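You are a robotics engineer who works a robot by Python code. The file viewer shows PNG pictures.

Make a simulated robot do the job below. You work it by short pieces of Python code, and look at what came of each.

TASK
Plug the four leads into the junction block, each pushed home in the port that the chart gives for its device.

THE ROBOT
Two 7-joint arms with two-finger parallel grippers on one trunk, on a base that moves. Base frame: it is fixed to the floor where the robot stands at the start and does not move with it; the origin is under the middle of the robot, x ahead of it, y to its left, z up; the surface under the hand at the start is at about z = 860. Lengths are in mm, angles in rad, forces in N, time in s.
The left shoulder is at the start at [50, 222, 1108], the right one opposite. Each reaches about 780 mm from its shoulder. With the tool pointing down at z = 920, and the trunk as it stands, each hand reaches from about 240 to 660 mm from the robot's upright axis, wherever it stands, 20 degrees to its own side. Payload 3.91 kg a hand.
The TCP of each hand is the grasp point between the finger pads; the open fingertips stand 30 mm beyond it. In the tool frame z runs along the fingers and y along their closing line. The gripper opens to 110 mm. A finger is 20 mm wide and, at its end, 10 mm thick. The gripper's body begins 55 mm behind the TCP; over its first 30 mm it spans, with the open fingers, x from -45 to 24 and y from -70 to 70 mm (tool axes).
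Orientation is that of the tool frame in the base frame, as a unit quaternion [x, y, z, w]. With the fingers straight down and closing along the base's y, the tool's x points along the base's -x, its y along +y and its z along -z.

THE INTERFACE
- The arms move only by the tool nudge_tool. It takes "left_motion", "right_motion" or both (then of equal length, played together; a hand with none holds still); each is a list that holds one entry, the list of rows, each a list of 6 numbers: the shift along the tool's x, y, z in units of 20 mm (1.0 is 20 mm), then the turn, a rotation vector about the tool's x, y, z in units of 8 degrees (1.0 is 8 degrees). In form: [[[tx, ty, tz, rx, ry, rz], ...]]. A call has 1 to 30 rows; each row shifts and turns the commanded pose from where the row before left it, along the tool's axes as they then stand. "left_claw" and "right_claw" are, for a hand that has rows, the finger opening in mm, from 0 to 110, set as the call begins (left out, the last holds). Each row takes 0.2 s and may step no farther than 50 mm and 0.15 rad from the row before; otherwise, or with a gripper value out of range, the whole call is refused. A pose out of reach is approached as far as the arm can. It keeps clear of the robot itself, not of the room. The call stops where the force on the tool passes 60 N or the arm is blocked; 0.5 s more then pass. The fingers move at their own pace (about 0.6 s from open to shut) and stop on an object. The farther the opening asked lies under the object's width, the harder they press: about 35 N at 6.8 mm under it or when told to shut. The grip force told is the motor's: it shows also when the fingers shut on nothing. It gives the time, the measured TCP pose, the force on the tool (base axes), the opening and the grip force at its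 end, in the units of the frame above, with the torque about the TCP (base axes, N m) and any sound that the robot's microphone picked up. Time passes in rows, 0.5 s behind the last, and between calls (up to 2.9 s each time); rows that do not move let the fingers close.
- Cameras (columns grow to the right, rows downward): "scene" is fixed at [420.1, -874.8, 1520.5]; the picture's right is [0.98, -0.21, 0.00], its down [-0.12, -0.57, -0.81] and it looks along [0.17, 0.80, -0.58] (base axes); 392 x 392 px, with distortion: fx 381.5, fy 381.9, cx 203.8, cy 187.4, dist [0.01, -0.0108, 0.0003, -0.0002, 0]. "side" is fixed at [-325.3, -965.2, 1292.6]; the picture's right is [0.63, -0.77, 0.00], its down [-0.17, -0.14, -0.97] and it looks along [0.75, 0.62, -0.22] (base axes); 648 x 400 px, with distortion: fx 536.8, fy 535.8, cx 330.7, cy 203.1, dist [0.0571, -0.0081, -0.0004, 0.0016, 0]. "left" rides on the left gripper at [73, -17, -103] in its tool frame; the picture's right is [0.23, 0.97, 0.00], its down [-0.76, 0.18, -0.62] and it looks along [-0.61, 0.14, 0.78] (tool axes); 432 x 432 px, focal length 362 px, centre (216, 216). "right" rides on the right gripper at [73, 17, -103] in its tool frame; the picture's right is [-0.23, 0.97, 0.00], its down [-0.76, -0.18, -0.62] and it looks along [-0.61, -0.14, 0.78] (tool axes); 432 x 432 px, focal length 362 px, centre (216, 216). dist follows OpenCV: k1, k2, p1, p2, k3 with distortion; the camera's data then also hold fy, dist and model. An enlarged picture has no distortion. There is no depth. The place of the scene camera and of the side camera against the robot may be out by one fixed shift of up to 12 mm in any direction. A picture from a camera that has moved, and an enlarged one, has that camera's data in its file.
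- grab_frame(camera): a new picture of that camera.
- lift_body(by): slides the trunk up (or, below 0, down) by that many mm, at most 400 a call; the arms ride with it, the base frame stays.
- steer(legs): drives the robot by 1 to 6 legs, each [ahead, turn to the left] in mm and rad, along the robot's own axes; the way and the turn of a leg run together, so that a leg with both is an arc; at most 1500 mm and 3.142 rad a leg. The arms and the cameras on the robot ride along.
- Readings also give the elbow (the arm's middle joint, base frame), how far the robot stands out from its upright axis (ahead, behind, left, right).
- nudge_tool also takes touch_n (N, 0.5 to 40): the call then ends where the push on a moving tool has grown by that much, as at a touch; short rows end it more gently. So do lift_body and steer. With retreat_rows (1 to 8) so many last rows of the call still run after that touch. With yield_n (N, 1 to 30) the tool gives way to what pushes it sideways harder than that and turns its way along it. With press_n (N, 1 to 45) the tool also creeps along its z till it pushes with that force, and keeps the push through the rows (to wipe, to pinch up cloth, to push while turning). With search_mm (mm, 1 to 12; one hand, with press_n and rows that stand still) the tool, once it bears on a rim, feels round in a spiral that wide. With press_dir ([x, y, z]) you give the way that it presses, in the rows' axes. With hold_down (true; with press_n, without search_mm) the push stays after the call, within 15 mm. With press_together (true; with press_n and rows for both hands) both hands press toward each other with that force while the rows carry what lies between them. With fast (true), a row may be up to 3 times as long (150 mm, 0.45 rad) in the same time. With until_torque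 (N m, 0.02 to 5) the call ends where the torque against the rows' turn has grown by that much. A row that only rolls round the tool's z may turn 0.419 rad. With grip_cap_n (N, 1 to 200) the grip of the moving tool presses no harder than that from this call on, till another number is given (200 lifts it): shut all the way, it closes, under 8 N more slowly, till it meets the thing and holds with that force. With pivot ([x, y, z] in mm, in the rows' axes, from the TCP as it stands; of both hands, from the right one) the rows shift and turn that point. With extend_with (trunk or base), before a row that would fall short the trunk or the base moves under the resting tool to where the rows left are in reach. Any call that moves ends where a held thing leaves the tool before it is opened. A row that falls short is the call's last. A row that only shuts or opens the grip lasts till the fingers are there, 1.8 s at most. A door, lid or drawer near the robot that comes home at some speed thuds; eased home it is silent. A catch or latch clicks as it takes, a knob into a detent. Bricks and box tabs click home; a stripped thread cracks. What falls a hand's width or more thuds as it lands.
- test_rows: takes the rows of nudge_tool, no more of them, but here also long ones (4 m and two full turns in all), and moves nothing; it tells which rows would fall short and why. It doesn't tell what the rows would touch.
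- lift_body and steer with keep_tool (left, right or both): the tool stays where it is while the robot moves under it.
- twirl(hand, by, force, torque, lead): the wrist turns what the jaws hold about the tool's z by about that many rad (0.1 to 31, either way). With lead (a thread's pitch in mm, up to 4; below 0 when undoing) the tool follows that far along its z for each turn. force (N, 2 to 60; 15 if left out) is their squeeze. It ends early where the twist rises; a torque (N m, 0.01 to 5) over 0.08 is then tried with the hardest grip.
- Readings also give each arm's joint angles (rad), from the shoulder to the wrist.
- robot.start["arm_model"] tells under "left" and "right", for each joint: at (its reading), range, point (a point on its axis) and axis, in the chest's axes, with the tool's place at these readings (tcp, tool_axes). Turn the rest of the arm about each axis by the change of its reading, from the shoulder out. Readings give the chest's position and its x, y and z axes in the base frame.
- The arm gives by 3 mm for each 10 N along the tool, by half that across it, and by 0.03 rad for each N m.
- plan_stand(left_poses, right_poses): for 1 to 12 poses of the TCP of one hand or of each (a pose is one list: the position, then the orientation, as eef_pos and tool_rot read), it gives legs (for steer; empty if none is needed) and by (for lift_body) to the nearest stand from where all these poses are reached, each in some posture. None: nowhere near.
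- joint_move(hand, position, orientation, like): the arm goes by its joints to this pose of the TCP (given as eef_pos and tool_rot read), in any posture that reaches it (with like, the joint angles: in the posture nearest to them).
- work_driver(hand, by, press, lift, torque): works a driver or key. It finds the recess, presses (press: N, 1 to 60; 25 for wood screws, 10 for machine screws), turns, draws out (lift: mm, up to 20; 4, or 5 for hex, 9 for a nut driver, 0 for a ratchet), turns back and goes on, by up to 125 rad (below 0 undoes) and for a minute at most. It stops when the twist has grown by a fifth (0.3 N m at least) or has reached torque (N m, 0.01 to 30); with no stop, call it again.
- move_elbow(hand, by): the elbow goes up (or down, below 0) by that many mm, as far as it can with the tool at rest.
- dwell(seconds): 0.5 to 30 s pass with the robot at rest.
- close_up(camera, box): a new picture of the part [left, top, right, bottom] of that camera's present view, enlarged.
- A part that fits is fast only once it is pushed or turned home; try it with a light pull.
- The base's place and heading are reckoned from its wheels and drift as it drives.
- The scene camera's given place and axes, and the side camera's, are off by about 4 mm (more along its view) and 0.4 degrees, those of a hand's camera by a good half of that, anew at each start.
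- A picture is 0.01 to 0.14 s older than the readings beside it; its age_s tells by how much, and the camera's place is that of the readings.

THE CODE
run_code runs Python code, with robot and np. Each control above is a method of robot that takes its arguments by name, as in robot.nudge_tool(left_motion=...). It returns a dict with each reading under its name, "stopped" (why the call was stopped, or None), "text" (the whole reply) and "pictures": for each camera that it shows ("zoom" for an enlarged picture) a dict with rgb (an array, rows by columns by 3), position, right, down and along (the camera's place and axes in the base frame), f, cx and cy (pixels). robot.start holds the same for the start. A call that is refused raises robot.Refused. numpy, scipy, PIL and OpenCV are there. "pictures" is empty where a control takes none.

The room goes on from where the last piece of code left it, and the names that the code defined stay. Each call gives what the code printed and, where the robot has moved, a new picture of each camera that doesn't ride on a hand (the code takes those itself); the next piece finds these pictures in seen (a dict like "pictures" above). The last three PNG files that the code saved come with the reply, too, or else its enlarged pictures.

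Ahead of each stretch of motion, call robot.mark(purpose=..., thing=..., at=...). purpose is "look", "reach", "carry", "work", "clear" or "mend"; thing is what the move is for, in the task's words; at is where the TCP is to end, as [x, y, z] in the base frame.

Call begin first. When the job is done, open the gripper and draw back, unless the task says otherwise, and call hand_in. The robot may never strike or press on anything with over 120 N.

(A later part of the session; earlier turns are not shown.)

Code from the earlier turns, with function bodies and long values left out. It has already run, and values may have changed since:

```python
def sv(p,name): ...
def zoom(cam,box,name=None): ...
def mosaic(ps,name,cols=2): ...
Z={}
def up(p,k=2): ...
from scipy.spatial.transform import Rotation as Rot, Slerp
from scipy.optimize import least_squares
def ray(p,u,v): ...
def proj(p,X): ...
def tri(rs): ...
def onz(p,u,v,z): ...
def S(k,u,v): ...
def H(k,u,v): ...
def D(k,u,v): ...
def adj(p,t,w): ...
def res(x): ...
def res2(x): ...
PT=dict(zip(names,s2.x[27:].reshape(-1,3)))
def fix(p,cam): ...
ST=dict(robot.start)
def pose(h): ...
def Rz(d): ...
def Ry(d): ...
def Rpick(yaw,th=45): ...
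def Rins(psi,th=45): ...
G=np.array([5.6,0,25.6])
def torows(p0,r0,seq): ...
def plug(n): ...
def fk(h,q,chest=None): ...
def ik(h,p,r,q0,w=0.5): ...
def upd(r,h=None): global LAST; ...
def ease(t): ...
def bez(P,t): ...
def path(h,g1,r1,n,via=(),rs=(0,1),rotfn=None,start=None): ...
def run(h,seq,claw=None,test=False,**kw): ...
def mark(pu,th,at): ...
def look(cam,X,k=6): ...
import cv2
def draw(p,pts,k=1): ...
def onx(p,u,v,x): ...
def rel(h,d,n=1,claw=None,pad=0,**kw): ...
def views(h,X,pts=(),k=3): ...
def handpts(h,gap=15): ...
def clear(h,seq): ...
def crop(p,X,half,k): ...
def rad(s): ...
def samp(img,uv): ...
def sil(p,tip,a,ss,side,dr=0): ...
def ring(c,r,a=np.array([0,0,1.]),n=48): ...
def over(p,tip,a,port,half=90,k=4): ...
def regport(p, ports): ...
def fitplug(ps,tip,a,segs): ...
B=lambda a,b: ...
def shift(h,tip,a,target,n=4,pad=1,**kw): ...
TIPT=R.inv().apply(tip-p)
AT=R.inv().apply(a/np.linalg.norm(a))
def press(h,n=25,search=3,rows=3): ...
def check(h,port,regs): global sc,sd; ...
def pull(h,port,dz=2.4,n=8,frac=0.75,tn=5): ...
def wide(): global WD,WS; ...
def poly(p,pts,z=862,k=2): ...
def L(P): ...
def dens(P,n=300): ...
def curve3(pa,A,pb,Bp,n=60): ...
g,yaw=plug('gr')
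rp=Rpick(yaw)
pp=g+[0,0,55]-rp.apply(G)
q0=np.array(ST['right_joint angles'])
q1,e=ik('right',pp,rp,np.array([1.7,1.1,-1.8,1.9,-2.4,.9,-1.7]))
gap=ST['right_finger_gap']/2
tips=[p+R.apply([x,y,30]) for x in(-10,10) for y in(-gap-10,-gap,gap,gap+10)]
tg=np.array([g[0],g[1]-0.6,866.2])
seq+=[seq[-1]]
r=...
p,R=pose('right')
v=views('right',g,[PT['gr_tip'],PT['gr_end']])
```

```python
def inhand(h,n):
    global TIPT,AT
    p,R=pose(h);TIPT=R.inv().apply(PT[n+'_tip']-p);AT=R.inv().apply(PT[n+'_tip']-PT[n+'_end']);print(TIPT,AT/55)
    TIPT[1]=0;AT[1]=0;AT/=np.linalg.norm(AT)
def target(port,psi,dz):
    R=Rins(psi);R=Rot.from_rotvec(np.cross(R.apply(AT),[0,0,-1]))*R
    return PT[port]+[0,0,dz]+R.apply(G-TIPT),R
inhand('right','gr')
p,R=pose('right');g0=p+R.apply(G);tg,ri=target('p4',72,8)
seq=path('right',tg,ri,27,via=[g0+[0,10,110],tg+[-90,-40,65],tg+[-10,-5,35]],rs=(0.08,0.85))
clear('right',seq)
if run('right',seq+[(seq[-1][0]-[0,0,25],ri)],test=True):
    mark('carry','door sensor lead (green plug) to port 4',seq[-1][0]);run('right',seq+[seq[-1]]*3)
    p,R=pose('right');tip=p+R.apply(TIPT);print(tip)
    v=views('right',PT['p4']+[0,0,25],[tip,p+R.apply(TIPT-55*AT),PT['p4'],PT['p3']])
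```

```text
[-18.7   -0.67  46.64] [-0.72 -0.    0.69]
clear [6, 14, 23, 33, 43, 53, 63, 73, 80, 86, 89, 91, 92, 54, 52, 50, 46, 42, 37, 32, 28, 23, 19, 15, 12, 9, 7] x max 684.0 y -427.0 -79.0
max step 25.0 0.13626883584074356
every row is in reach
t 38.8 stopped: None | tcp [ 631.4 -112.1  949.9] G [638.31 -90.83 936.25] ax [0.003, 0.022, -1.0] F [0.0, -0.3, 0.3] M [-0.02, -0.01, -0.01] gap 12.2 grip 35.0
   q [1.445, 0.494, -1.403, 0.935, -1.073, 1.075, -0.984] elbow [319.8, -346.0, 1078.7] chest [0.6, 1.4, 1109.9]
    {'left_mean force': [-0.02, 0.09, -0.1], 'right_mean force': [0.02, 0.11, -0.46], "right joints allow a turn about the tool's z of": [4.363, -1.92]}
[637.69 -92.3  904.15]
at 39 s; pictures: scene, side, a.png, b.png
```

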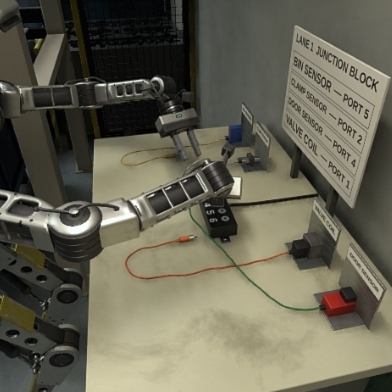

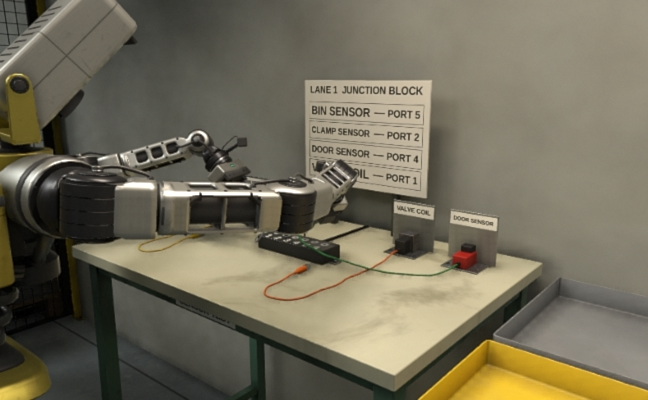

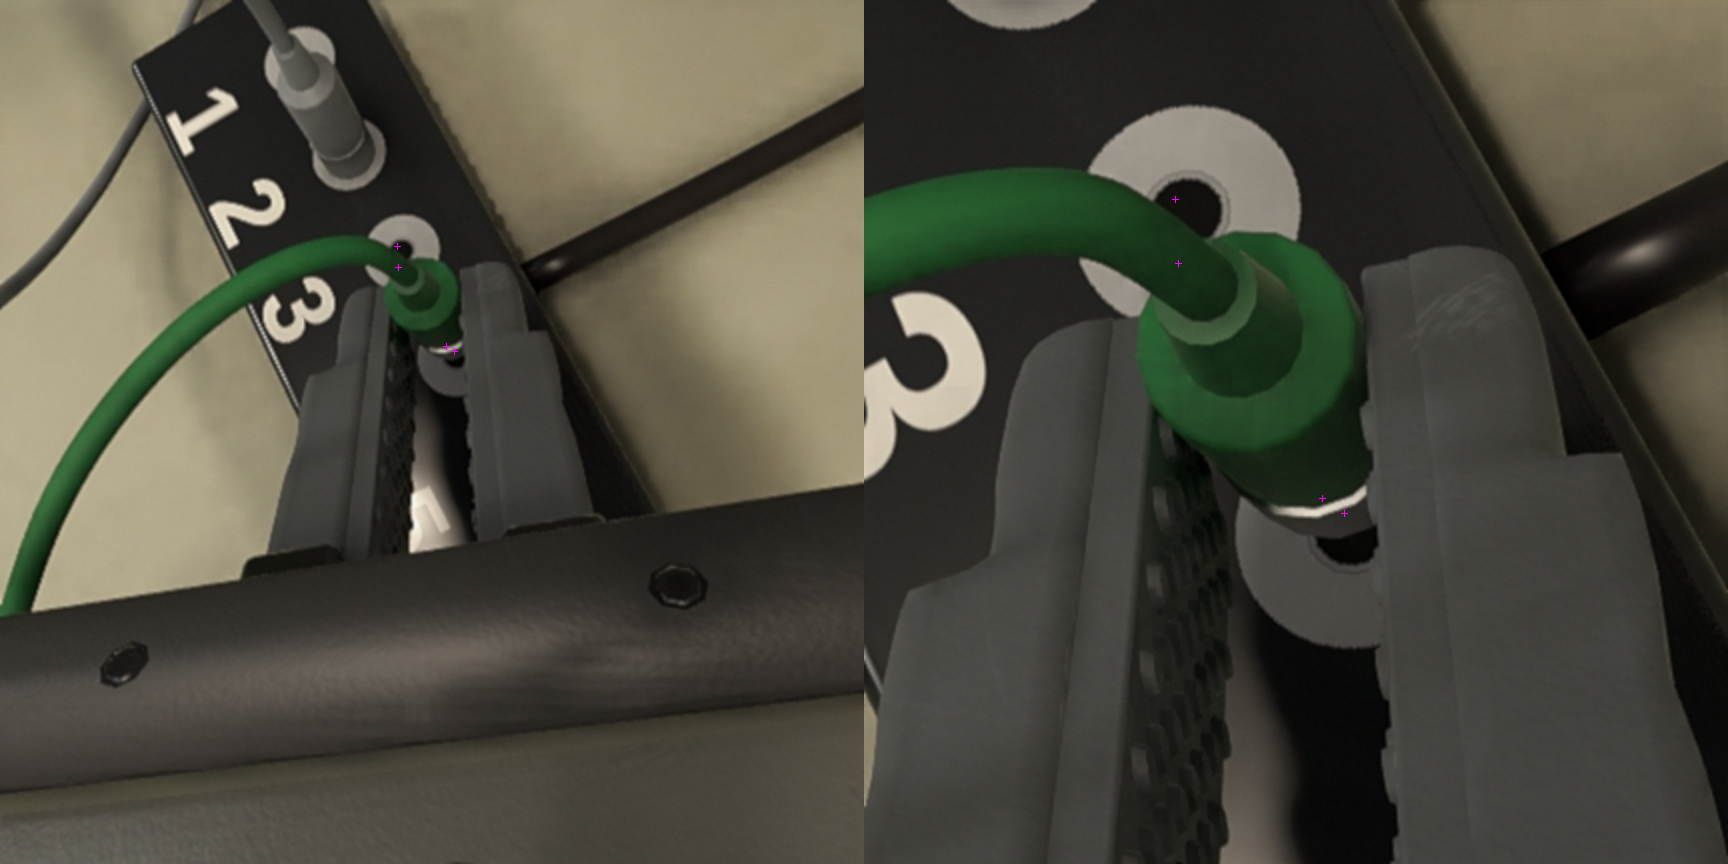

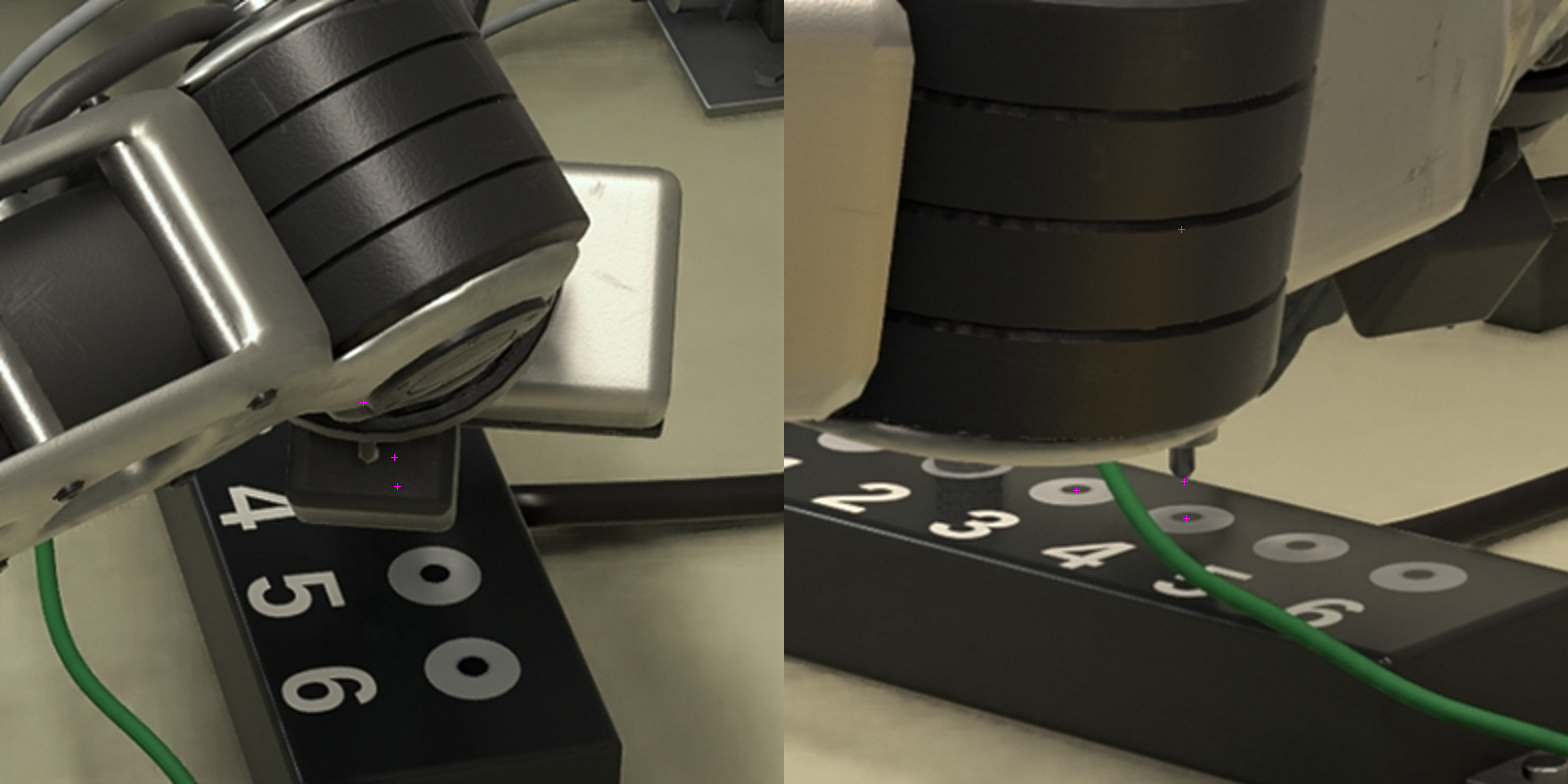

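```python
def rad(s):return np.interp(s,[0,1.5,8.9,9,20,20.1,42.5,45,55],[1.5,2.6,2.6,7.5,7.5,7.0,7.0,4.3,3.1])
def handfit(h,z,f,portobs,plugobs,port,extra=None):
    p,R=pose(h);tip0=p+R.apply(TIPT);a0=R.apply(AT)
    def un(x):
        t=tip0+x[6:9];a=a0+np.r_[x[9:11],0];return t,a/np.linalg.norm(a)
    def dist(q,C,uv):
        U=proj(q,C);c=U.mean(0);d=np.linalg.norm(U-uv,axis=1);i=d.argmin();n=U[i]-c;n/=np.linalg.norm(n);return (uv-U[i])@n
    def fr(x):
        t,a=un(x);r=[]
        for im,pt,rr,uv in portobs:
            q=adj({'z':z,'f':f}[im],x[:3],x[3:6]);uv=np.array(uv)/2.;k=1 if im=='z' else 2
            r+=list(k*(proj(q,PT[pt])-uv)) if rr==0 else [k*dist(q,ring(PT[pt],rr,n=360),uv)]
        q=adj(z,x[:3],x[3:6])
        for s,kind,uv in plugobs:
            uv=np.array(uv)/2.
            r+=list(proj(q,t-s*a)-uv) if kind=='c' else [dist(q,ring(t-s*a,rad(s),a,360),uv)]
        for q2,uv in(extra or []):r+=list((proj(q2,t)-np.array(uv))/.5)
        return np.r_[r,x[:3]/1.5,x[3:6]/.005,x[6:9]/1.5,x[9:11]/.015]
    s=least_squares(fr,np.zeros(11),x_scale=[1]*3+[.005]*3+[1]*3+[.01]*2,diff_step=None);t,a=un(s.x)
    print('res',s.fun.round(1));print('tip',t,'axis',a.round(3).tolist(),'to port',PT[port]-t)
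    q=adj(z,s.x[:3],s.x[3:6]);im=up(q).copy()
    for C in [ring(t-s_*a,rad(s_),a,36) for s_ in(9,20,42.5,55)]+[ring(PT['p%d'%i],rr,n=36) for i in range(1,7) for rr in(3,10.2)]:
        for u,w_ in proj(q,C)*2:cv2.circle(im,(int(u),int(w_)),1,(255,0,255),-1)
    return t,a,im
sd=regport(v[2],[PT['p5'],PT['p6']])
o=864
t,a,im=handfit('right',v[0],v[3],[('z','p3',0,(1190-o,210)),('z','p4',10.2,(1236-o,535)),('z','p4',10.2,(1350-o,648)),('z','p4',10.2,(1270-o,615)),('z','p3',10.2,(1301-o,210)),('z','p3',10.2,(1190-o,105)),('f','p2',0,(349,154))],
 [(55,'c',(1206-o,294)),(42.5,'e',(1137-o,355)),(42.5,'e',(1255-o,451)),(42.5,'e',(1250-o,232)),(42.5,'e',(1358-o,325)),(20,'e',(1310-o,518)),(9,'e',(1335-o,537))],'p4',[(sd,((1182-784+256)/2,478/2))])
mosaic([im,over(sd,t,a,PT['p4'])],'a.png')
```

```text
reg [-0.48  0.56] -61
res [-1.4  2.4 -0.1  1.1  0.6 -0.5 -1.   0.4 -0.6 -0.3 -1.5  0.5 -1.3 -0.3  0.1  0.  -1.4 -0.5  0.1  0.4  0.8  1.5 -0.4  0.7  0.5  1.9  2.1 -0.2  2.7  4. ]
tip [640.54 -89.18 903.89] axis [0.036, 0.059, -0.998] to port [-1.97 -2.79 -8.11]
at 39 s; pictures: a.png
```

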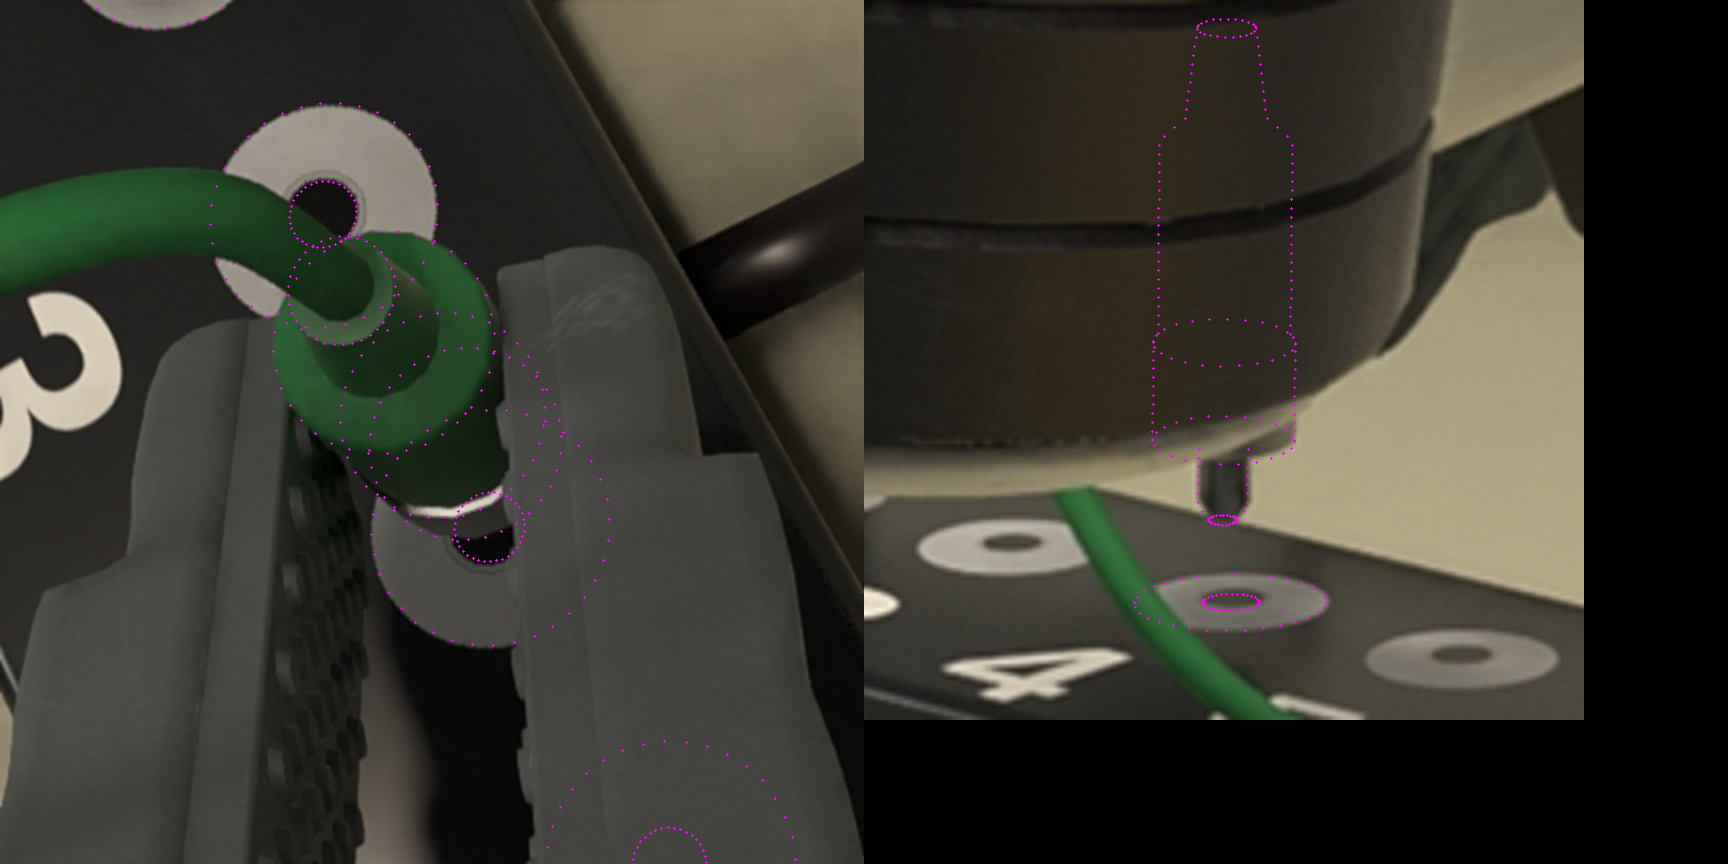

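```python
def same(src,ref):
    k=ref['f']/src['f'];M=np.array([[k,0,ref['cx']-k*src['cx']],[0,k,ref['cy']-k*src['cy']]])
    q=dict(ref);q['rgb']=cv2.warpAffine(src['rgb'],M,ref['rgb'].shape[1::-1]);return q
def gam(im,g=.6):return (255*(im/255.)**g).astype(np.uint8)
now=look('right',PT['p4']+[0,0,25],3)
A=gam(up(same(Z['r_grip'][0],now)));Bm=gam(up(now))
for im in(A,Bm):
    for y in range(200,650,50):
        for x in range(200,650,50):cv2.circle(im,(x,y),1,(255,255,0),-1)
mosaic([cv2.resize(A[190:610,190:610],None,fx=2,fy=2),cv2.resize(Bm[190:610,190:610],None,fx=2,fy=2)],'a.png')
```

```text
at 39 s; pictures: a.png
```

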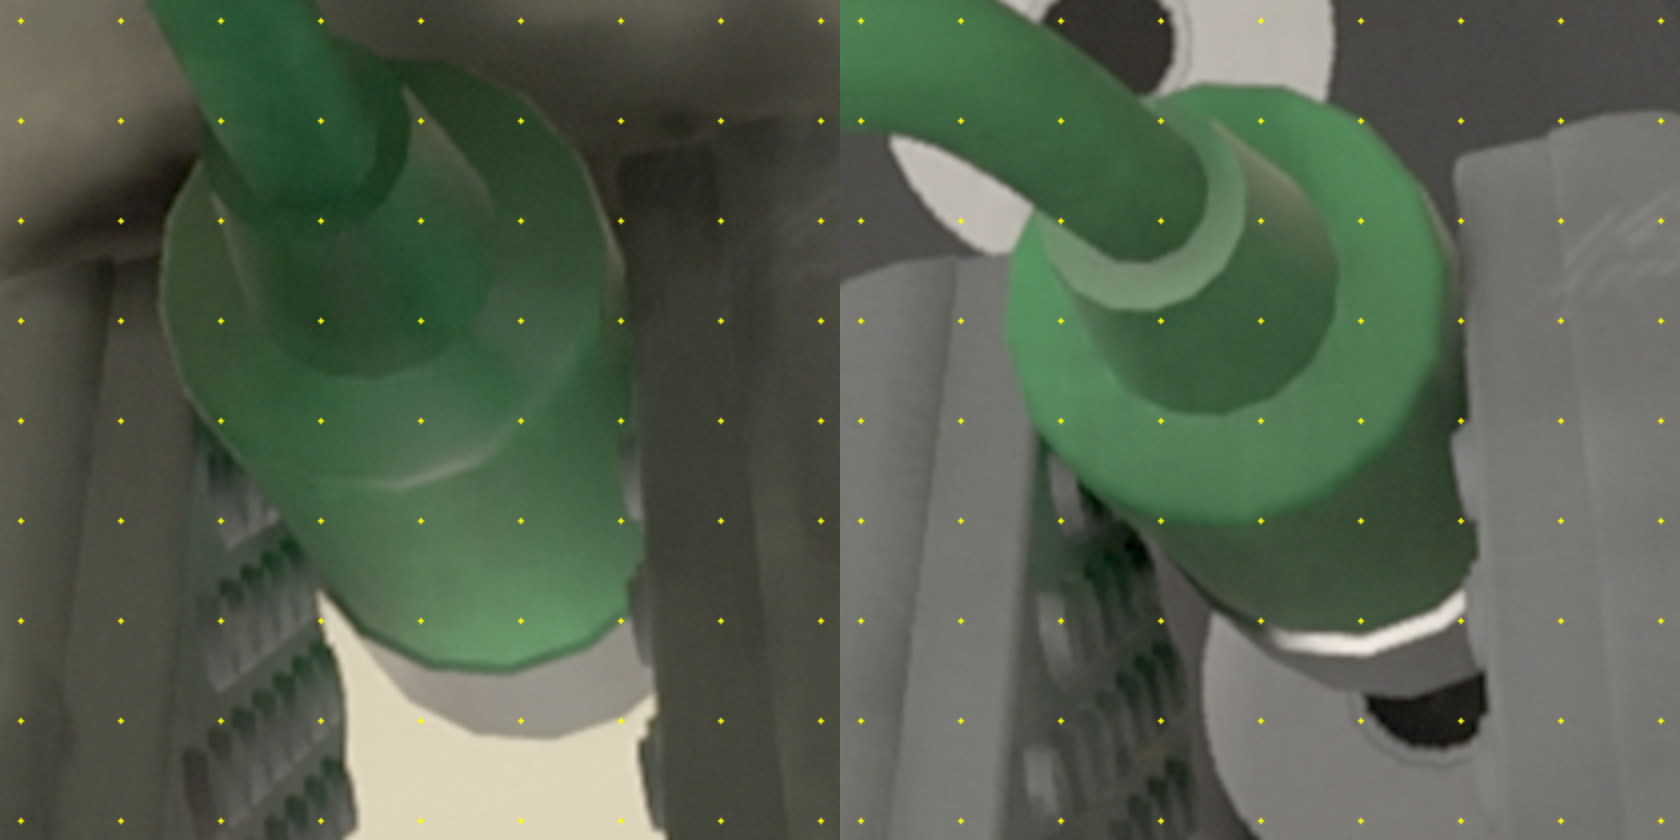

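```python
def twist(ang,s=29):
    global TIPT,AT
    Q=Rot.from_rotvec([0,ang,0]);c=TIPT-s*AT;AT=Q.apply(AT);TIPT=c+s*AT
twist(0.085);p,R=pose('right');print(p+R.apply(TIPT),R.apply(AT).round(3).tolist())
t,a,im=handfit('right',v[0],v[3],[('z','p3',0,(1190-o,210)),('z','p4',10.2,(1236-o,535)),('z','p4',10.2,(1350-o,648)),('z','p4',10.2,(1270-o,615)),('z','p3',10.2,(1301-o,210)),('z','p3',10.2,(1190-o,105)),('f','p2',0,(349,154))],
 [(55,'c',(1206-o,294)),(42.5,'e',(1137-o,355)),(42.5,'e',(1255-o,451)),(42.5,'e',(1250-o,232)),(42.5,'e',(1358-o,325)),(20,'e',(1310-o,518)),(9,'e',(1335-o,537))],'p4',[(sd,((1182-784+256)/2,478/2))])
t=.7*t+.3*(p+R.apply(TIPT));a=R.apply(AT);TIPT=R.inv().apply(t-p)
seq=shift('right',t,a,PT['p4']+[0,0,2],pad=2)
run('right',seq)
def cmp(h,ref,X):
    now=look(h,X,3);A=gam(up(same(ref,now)));Bm=gam(up(now))
    for im in(A,Bm):
        for y in range(200,650,50):
            for x in range(200,650,50):cv2.circle(im,(x,y),1,(255,255,0),-1)
    mosaic([A,Bm],'b.png');return now
check('right','p4',(5,6));now2=cmp('right',now,PT['p4']+[0,0,20])
```

```text
[638.46 -89.96 904.25] [0.022, 0.08, -0.997]
res [-1.5  2.3 -0.2  1.   0.4 -0.6 -1.1  0.4 -0.5 -0.2 -0.8  0.3 -1.7 -0.5 -0.2  0.5 -0.5 -0.8 -0.   0.2  0.2  0.9  0.7  0.3  0.4  1.4  0.6 -0.2  1.2 -0.6]
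tip [640.63 -89.03 903.87] axis [0.04, 0.07, -0.997] to port [-2.05 -2.94 -8.1 ]
t 40.1 stopped: None | tcp [ 631.4 -112.   945.5] G [638.01 -91.83 930.13] ax [-0.021, -0.053, -0.998] F [-0.2, -0.2, -0.8] M [-0.02, 0.02, -0.01] gap 12.2 grip 34.9
   q [1.477, 0.461, -1.445, 0.906, -1.115, 1.11, -0.948] elbow [325.5, -336.8, 1087.0] chest [0.6, 1.4, 1109.9]
    {'left_mean force': [-0.07, 0.04, -0.36], 'right_mean force': [0.08, -0.45, -0.26], "right joints allow a turn about the tool's z of": [4.189, -2.094]}
tip [638.91 -92.75 897.81] [-0.002, 0.005, -1.0] port [638.57 -91.97 895.78]
reg [0.25 0.08] -123
reg [-0.47  0.57] -60
at 40 s; pictures: scene, side, a.png, b.png
```

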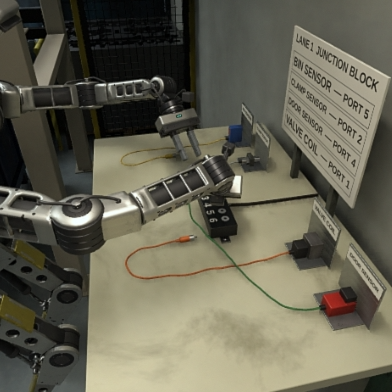

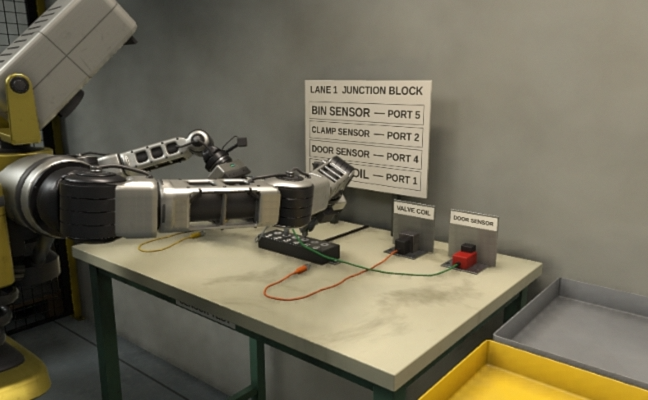

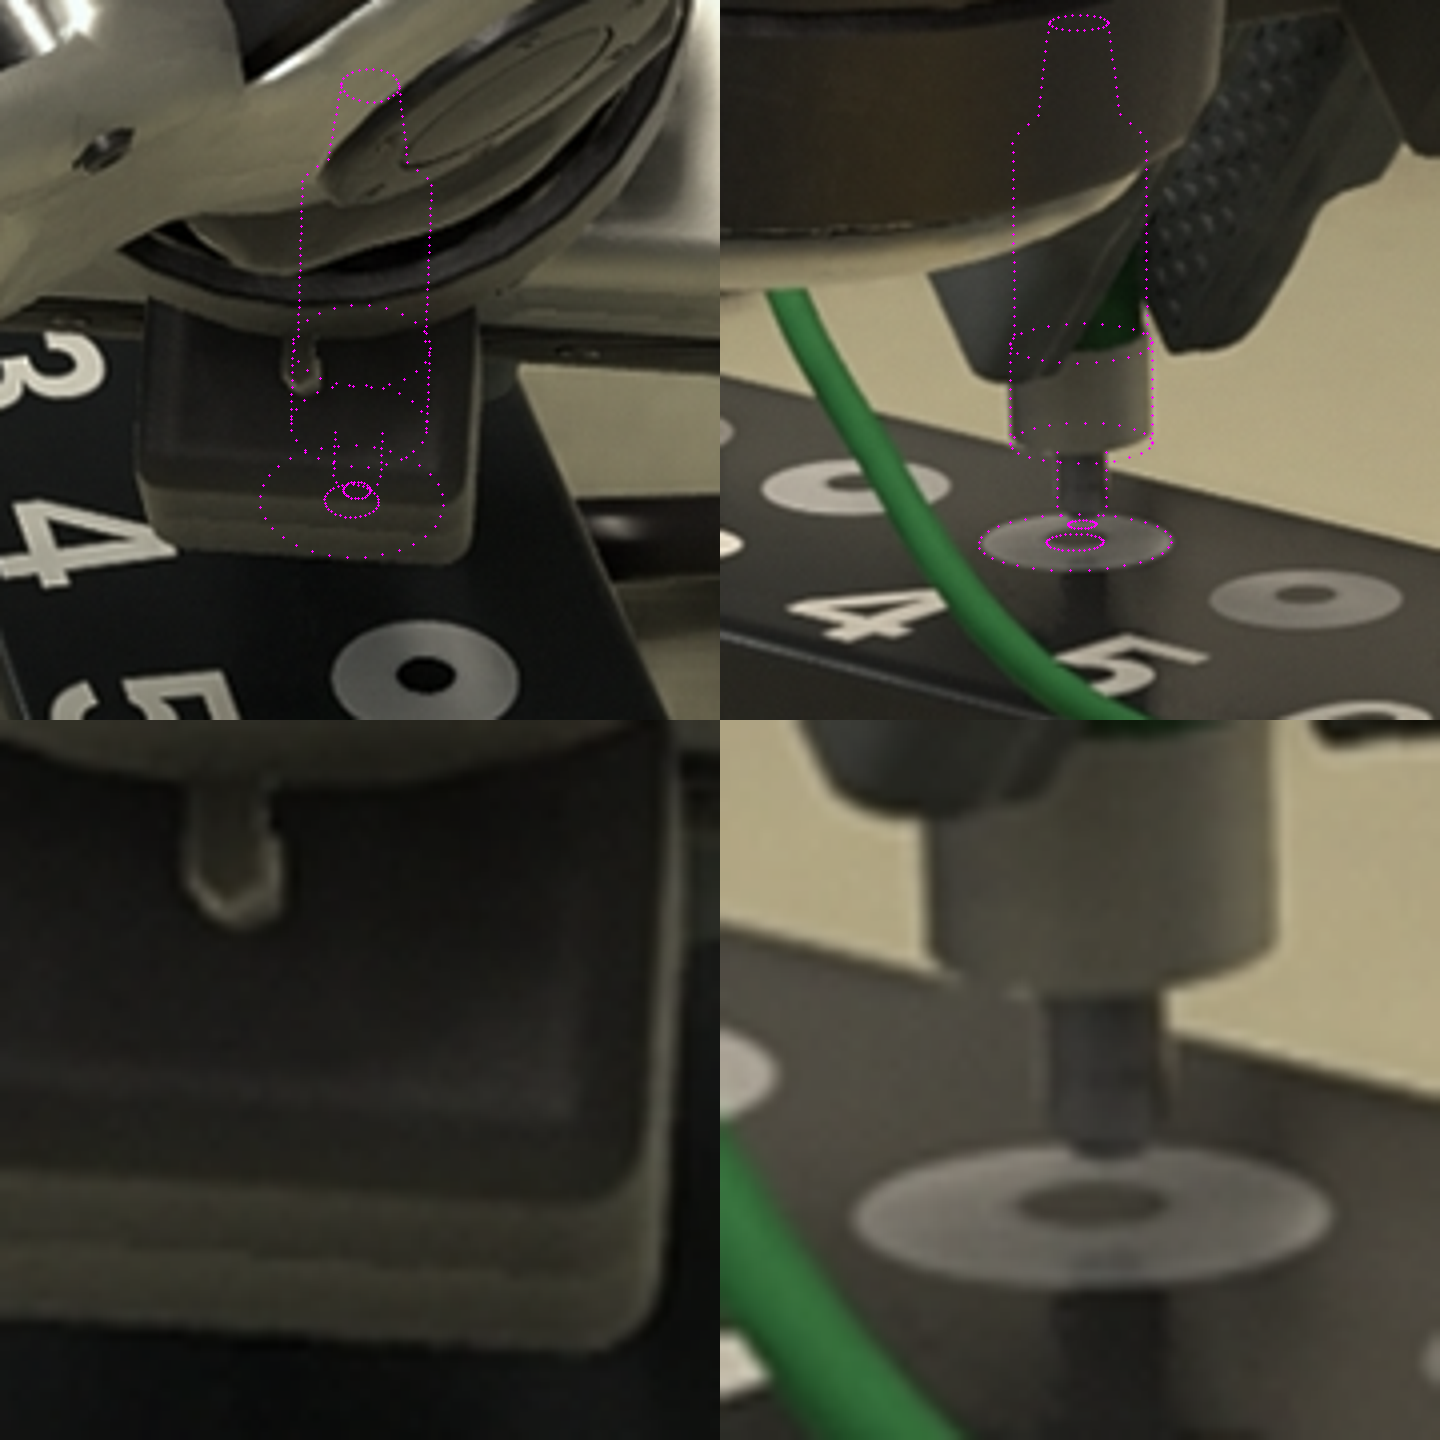

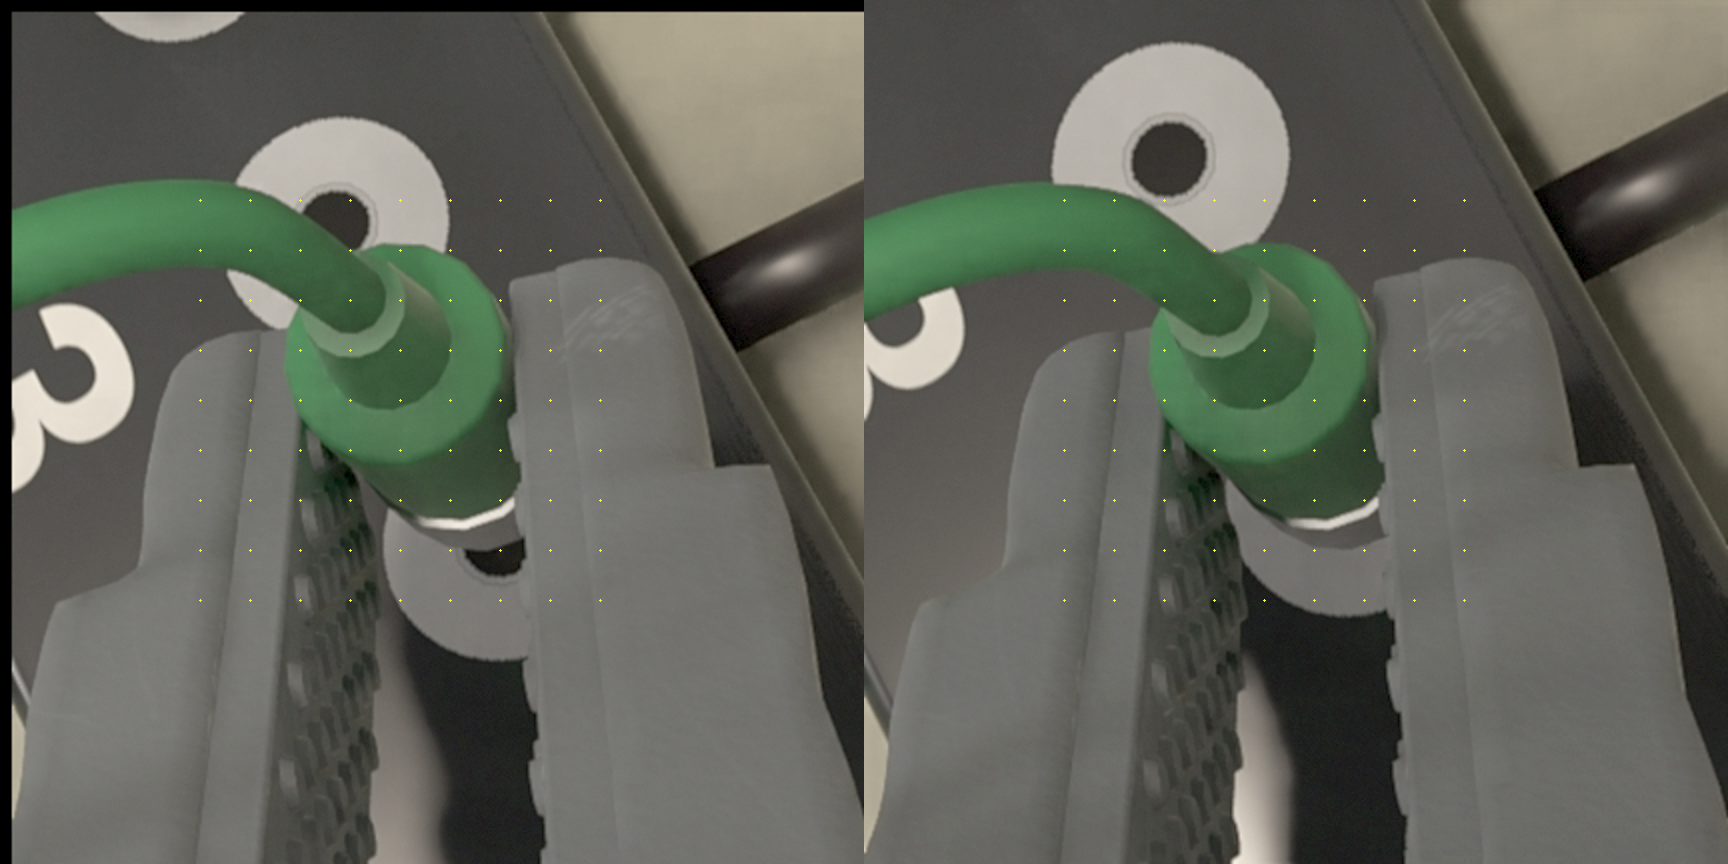

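```python
dd=np.array([now2['cx']-v[0]['cx'],now2['cy']-v[0]['cy']])*2
po=[(55,'c',(1206-o,294)),(42.5,'e',(1137-o,355)),(42.5,'e',(1255-o,451)),(42.5,'e',(1250-o,232)),(42.5,'e',(1358-o,325)),(20,'e',(1310-o,518)),(9,'e',(1335-o,537))]
t,a,im=handfit('right',now2,None,[('z','p3',0,(1170-o,161)),('z','p4',10.2,(1342-o,617)),('z','p4',10.2,(1243-o,557)),('z','p3',10.2,(1290-o,155)),('z','p3',10.2,(1051-o,165)),('z','p3',10.2,(1175-o,42))],
 [(s_,k_,np.array(u_)+dd) for s_,k_,u_ in po],'p4',[(crop(sd,PT['p4']+[0,0,6],36,1),((1107-720)/10,(1152-720)/10))])
d=PT['p4']-t
mark('work','door sensor lead (green plug) into port 4',pose('right')[0]+[0,0,-12])
if np.linalg.norm(d[:2])>0.8:rel('right',[d[0]*.8,d[1]*.8,-1.5],2)
r=press('right',22)
check('right','p4',(5,6))
```

```text
res [-0.2  0.4  0.8 -0.4  0.2  0.4 -0.1 -0.2 -0.8  0.1 -1.8 -0.6 -0.2  0.6 -0.4 -0.6  0.1 -0.   0.3  0.9  0.4  0.4  0.2  0.8  0.8  0.2  1.  -0.6]
tip [640.11 -91.56 898.15] axis [0.014, -0.005, -1.0] to port [-1.53 -0.41 -2.37]
t 41.0 stopped: None | tcp [ 630.9 -112.8  942.6] G [637.48 -92.65 927.2 ] ax [-0.022, -0.054, -0.998] F [-0.4, 0.4, 0.2] M [-0.03, -0.01, -0.01] gap 12.2 grip 34.6
   q [1.473, 0.464, -1.447, 0.913, -1.115, 1.108, -0.946] elbow [326.4, -336.3, 1085.5] chest [0.5, 1.4, 1109.9]
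    {"right joints allow a turn about the tool's z of": [4.189, -2.094]}
t 44.8 stopped: stopped in row 3 (right hand): it sank and bears again, or is held from two sides; the commanded pose is now the measured one | tcp [ 632.2 -113.7  932. ] G [638.86 -92.74 917.75] ax [-0.006, -0.003, -1.0] F [-1.1, -0.6, 1.5] M [0.01, 0.11, 0.04] gap 12.2 grip 34.6
   q [1.426, 0.482, -1.412, 0.916, -1.091, 1.079, -1.002] elbow [323.3, -345.7, 1072.2] chest [0.1, 1.5, 1109.6]
    {'left_mean force': [-0.04, 0.14, 0.08], 'right_mean force': [-0.96, -1.21, 8.53], "right joints allow a turn about the tool's z of": [4.189, -1.92], 'the right tool went since the first touch': [0.1, -1.7, -7.1], 'heard': 'snap', 'stopped in row 3 (right hand)': 'it sank and bears again, or is held from two sides; the commanded pose is now the measured one'}
tip [640.21 -92.03 885.44] [0.012, 0.055, -0.998] port [638.57 -91.97 895.78]
reg [0.1  0.06] -82
reg [-0.51  0.56] -49
at 45 s; pictures: scene, side, a.png
```

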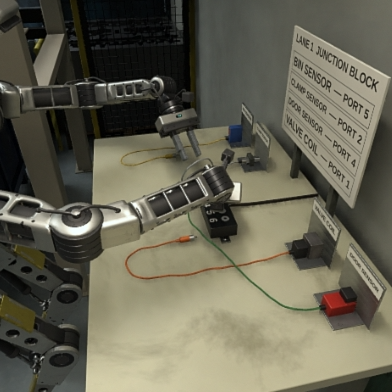

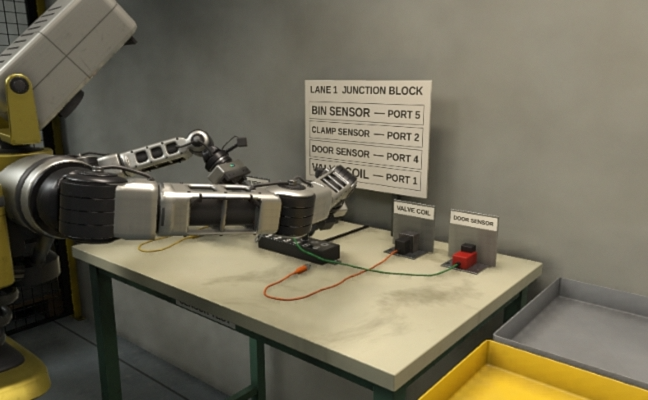

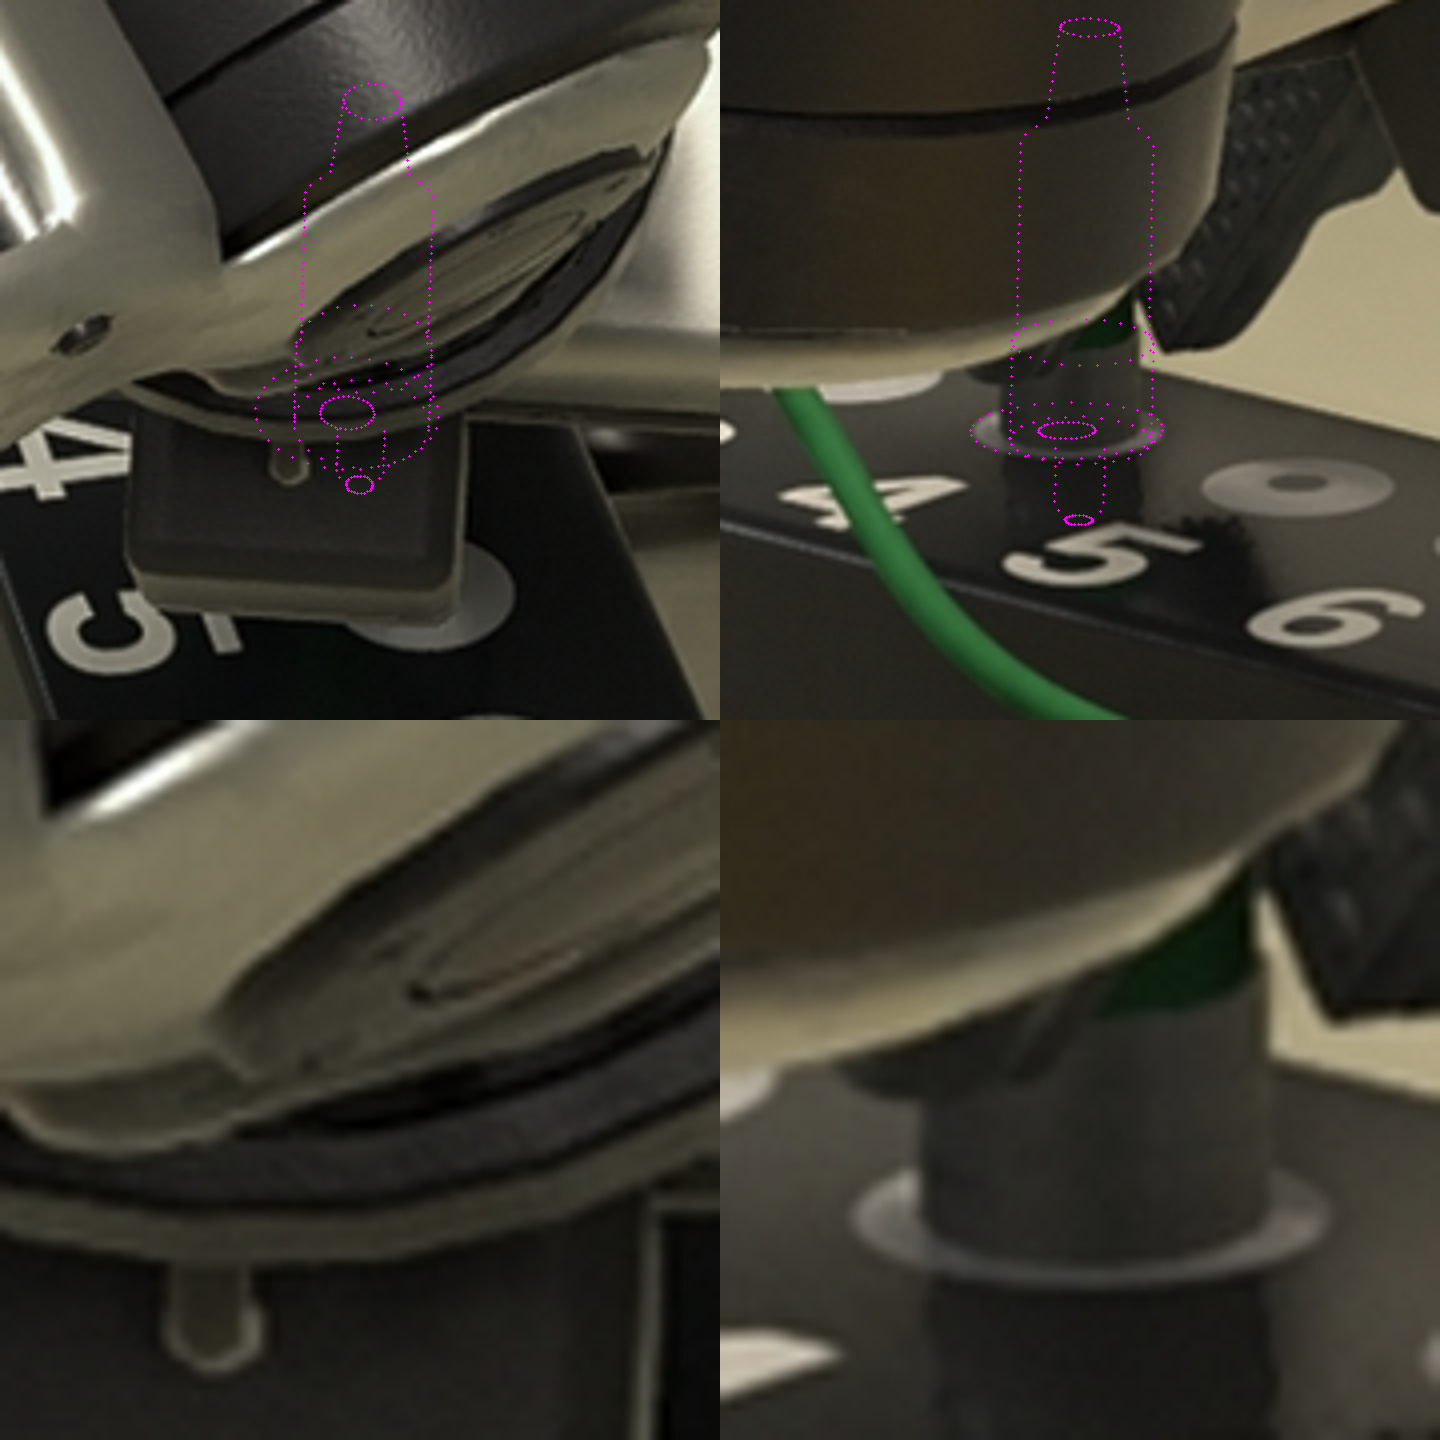

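```python
now3=cmp('right',now2,PT['p4']+[0,0,12])
```

```text
at 45 s; pictures: b.png
```

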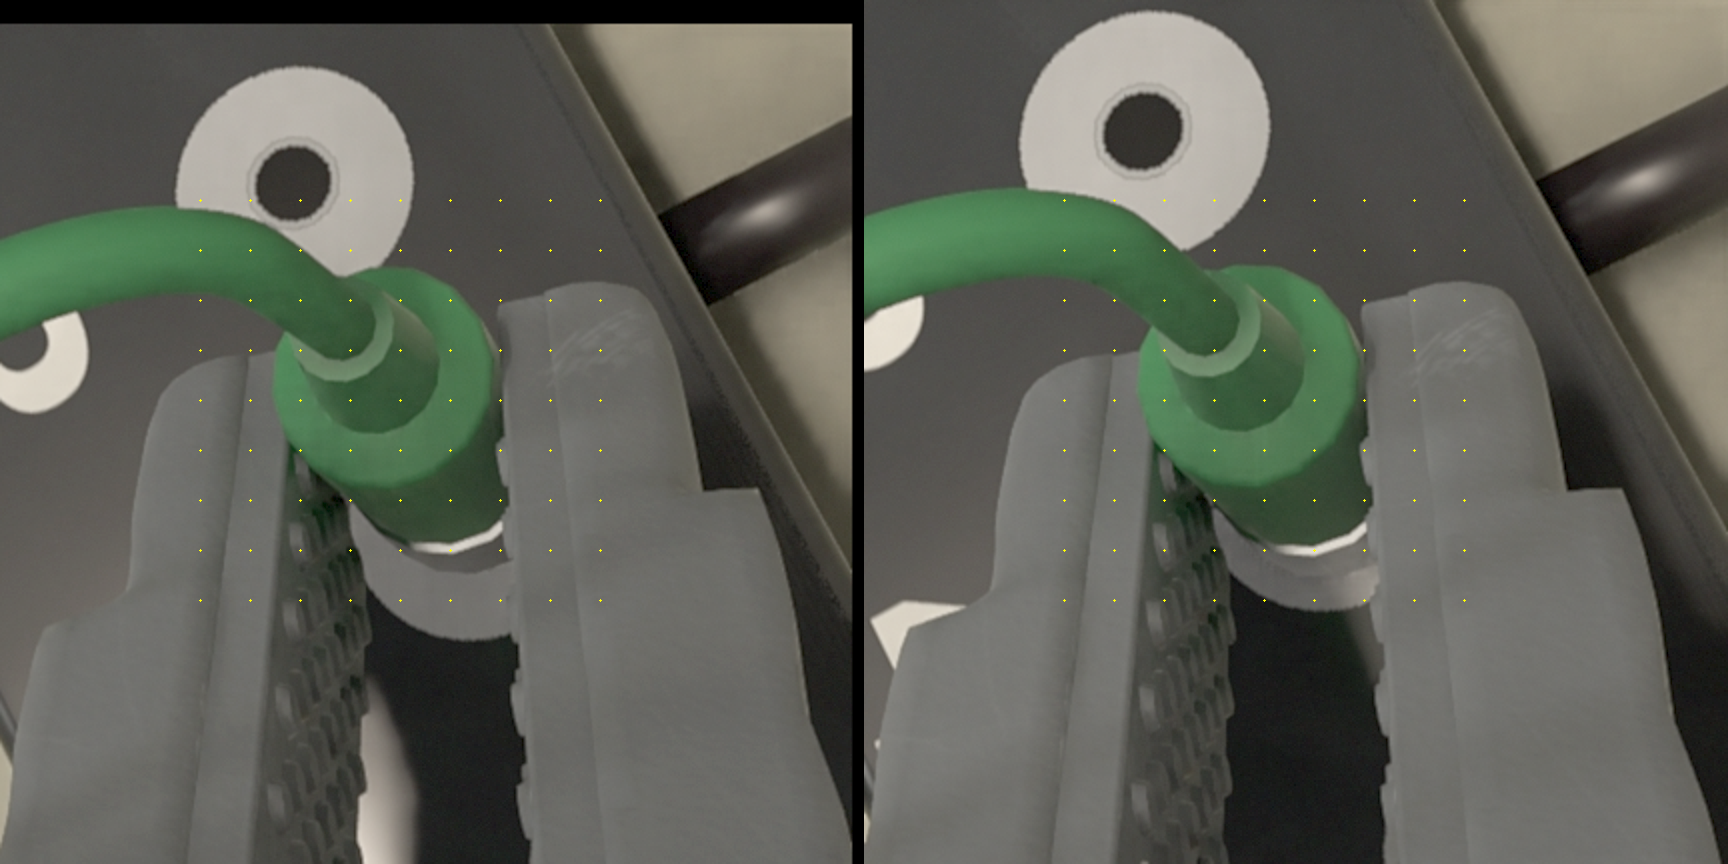

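```python
mark('work','door sensor lead (green plug): light pull',pose('right')[0]+[0,0,2])
r=pull('right','p4',dz=5.5,n=14,frac=0.7,tn=5.5)
check('right','p4',(5,6));now4=cmp('right',now3,PT['p4']+[0,0,12])
```

```text
t 48.2 stopped: stopped in row 14 (right hand): the force on the tool changed by as much as was asked; the commanded pose now lies on the row's line, as far along as the tool got | tcp [ 631.8 -112.2  934. ] G [638.27 -91.96 918.66] ax [-0.019, -0.052, -0.998] F [-0.7, -0.2, -0.3] M [-0.01, 0.04, 0.03] gap 12.2 grip 35.0
   q [1.452, 0.461, -1.438, 0.904, -1.119, 1.1, -0.967] elbow [325.0, -339.3, 1079.2] chest [0.6, 1.4, 1109.9]
    {"right joints allow a turn about the tool's z of": [4.189, -2.094], 'stopped in row 14 (right hand)': "the force on the tool changed by as much as was asked; the commanded pose now lies on the row's line, as far along as the tool got"}
tip [639.23 -92.83 886.35] [-0.0, 0.006, -1.0] port [638.57 -91.97 895.78]
reg [0.18 0.06] -97
reg [-0.5   0.57] -52
at 48 s; pictures: scene, side, a.png, b.png
```

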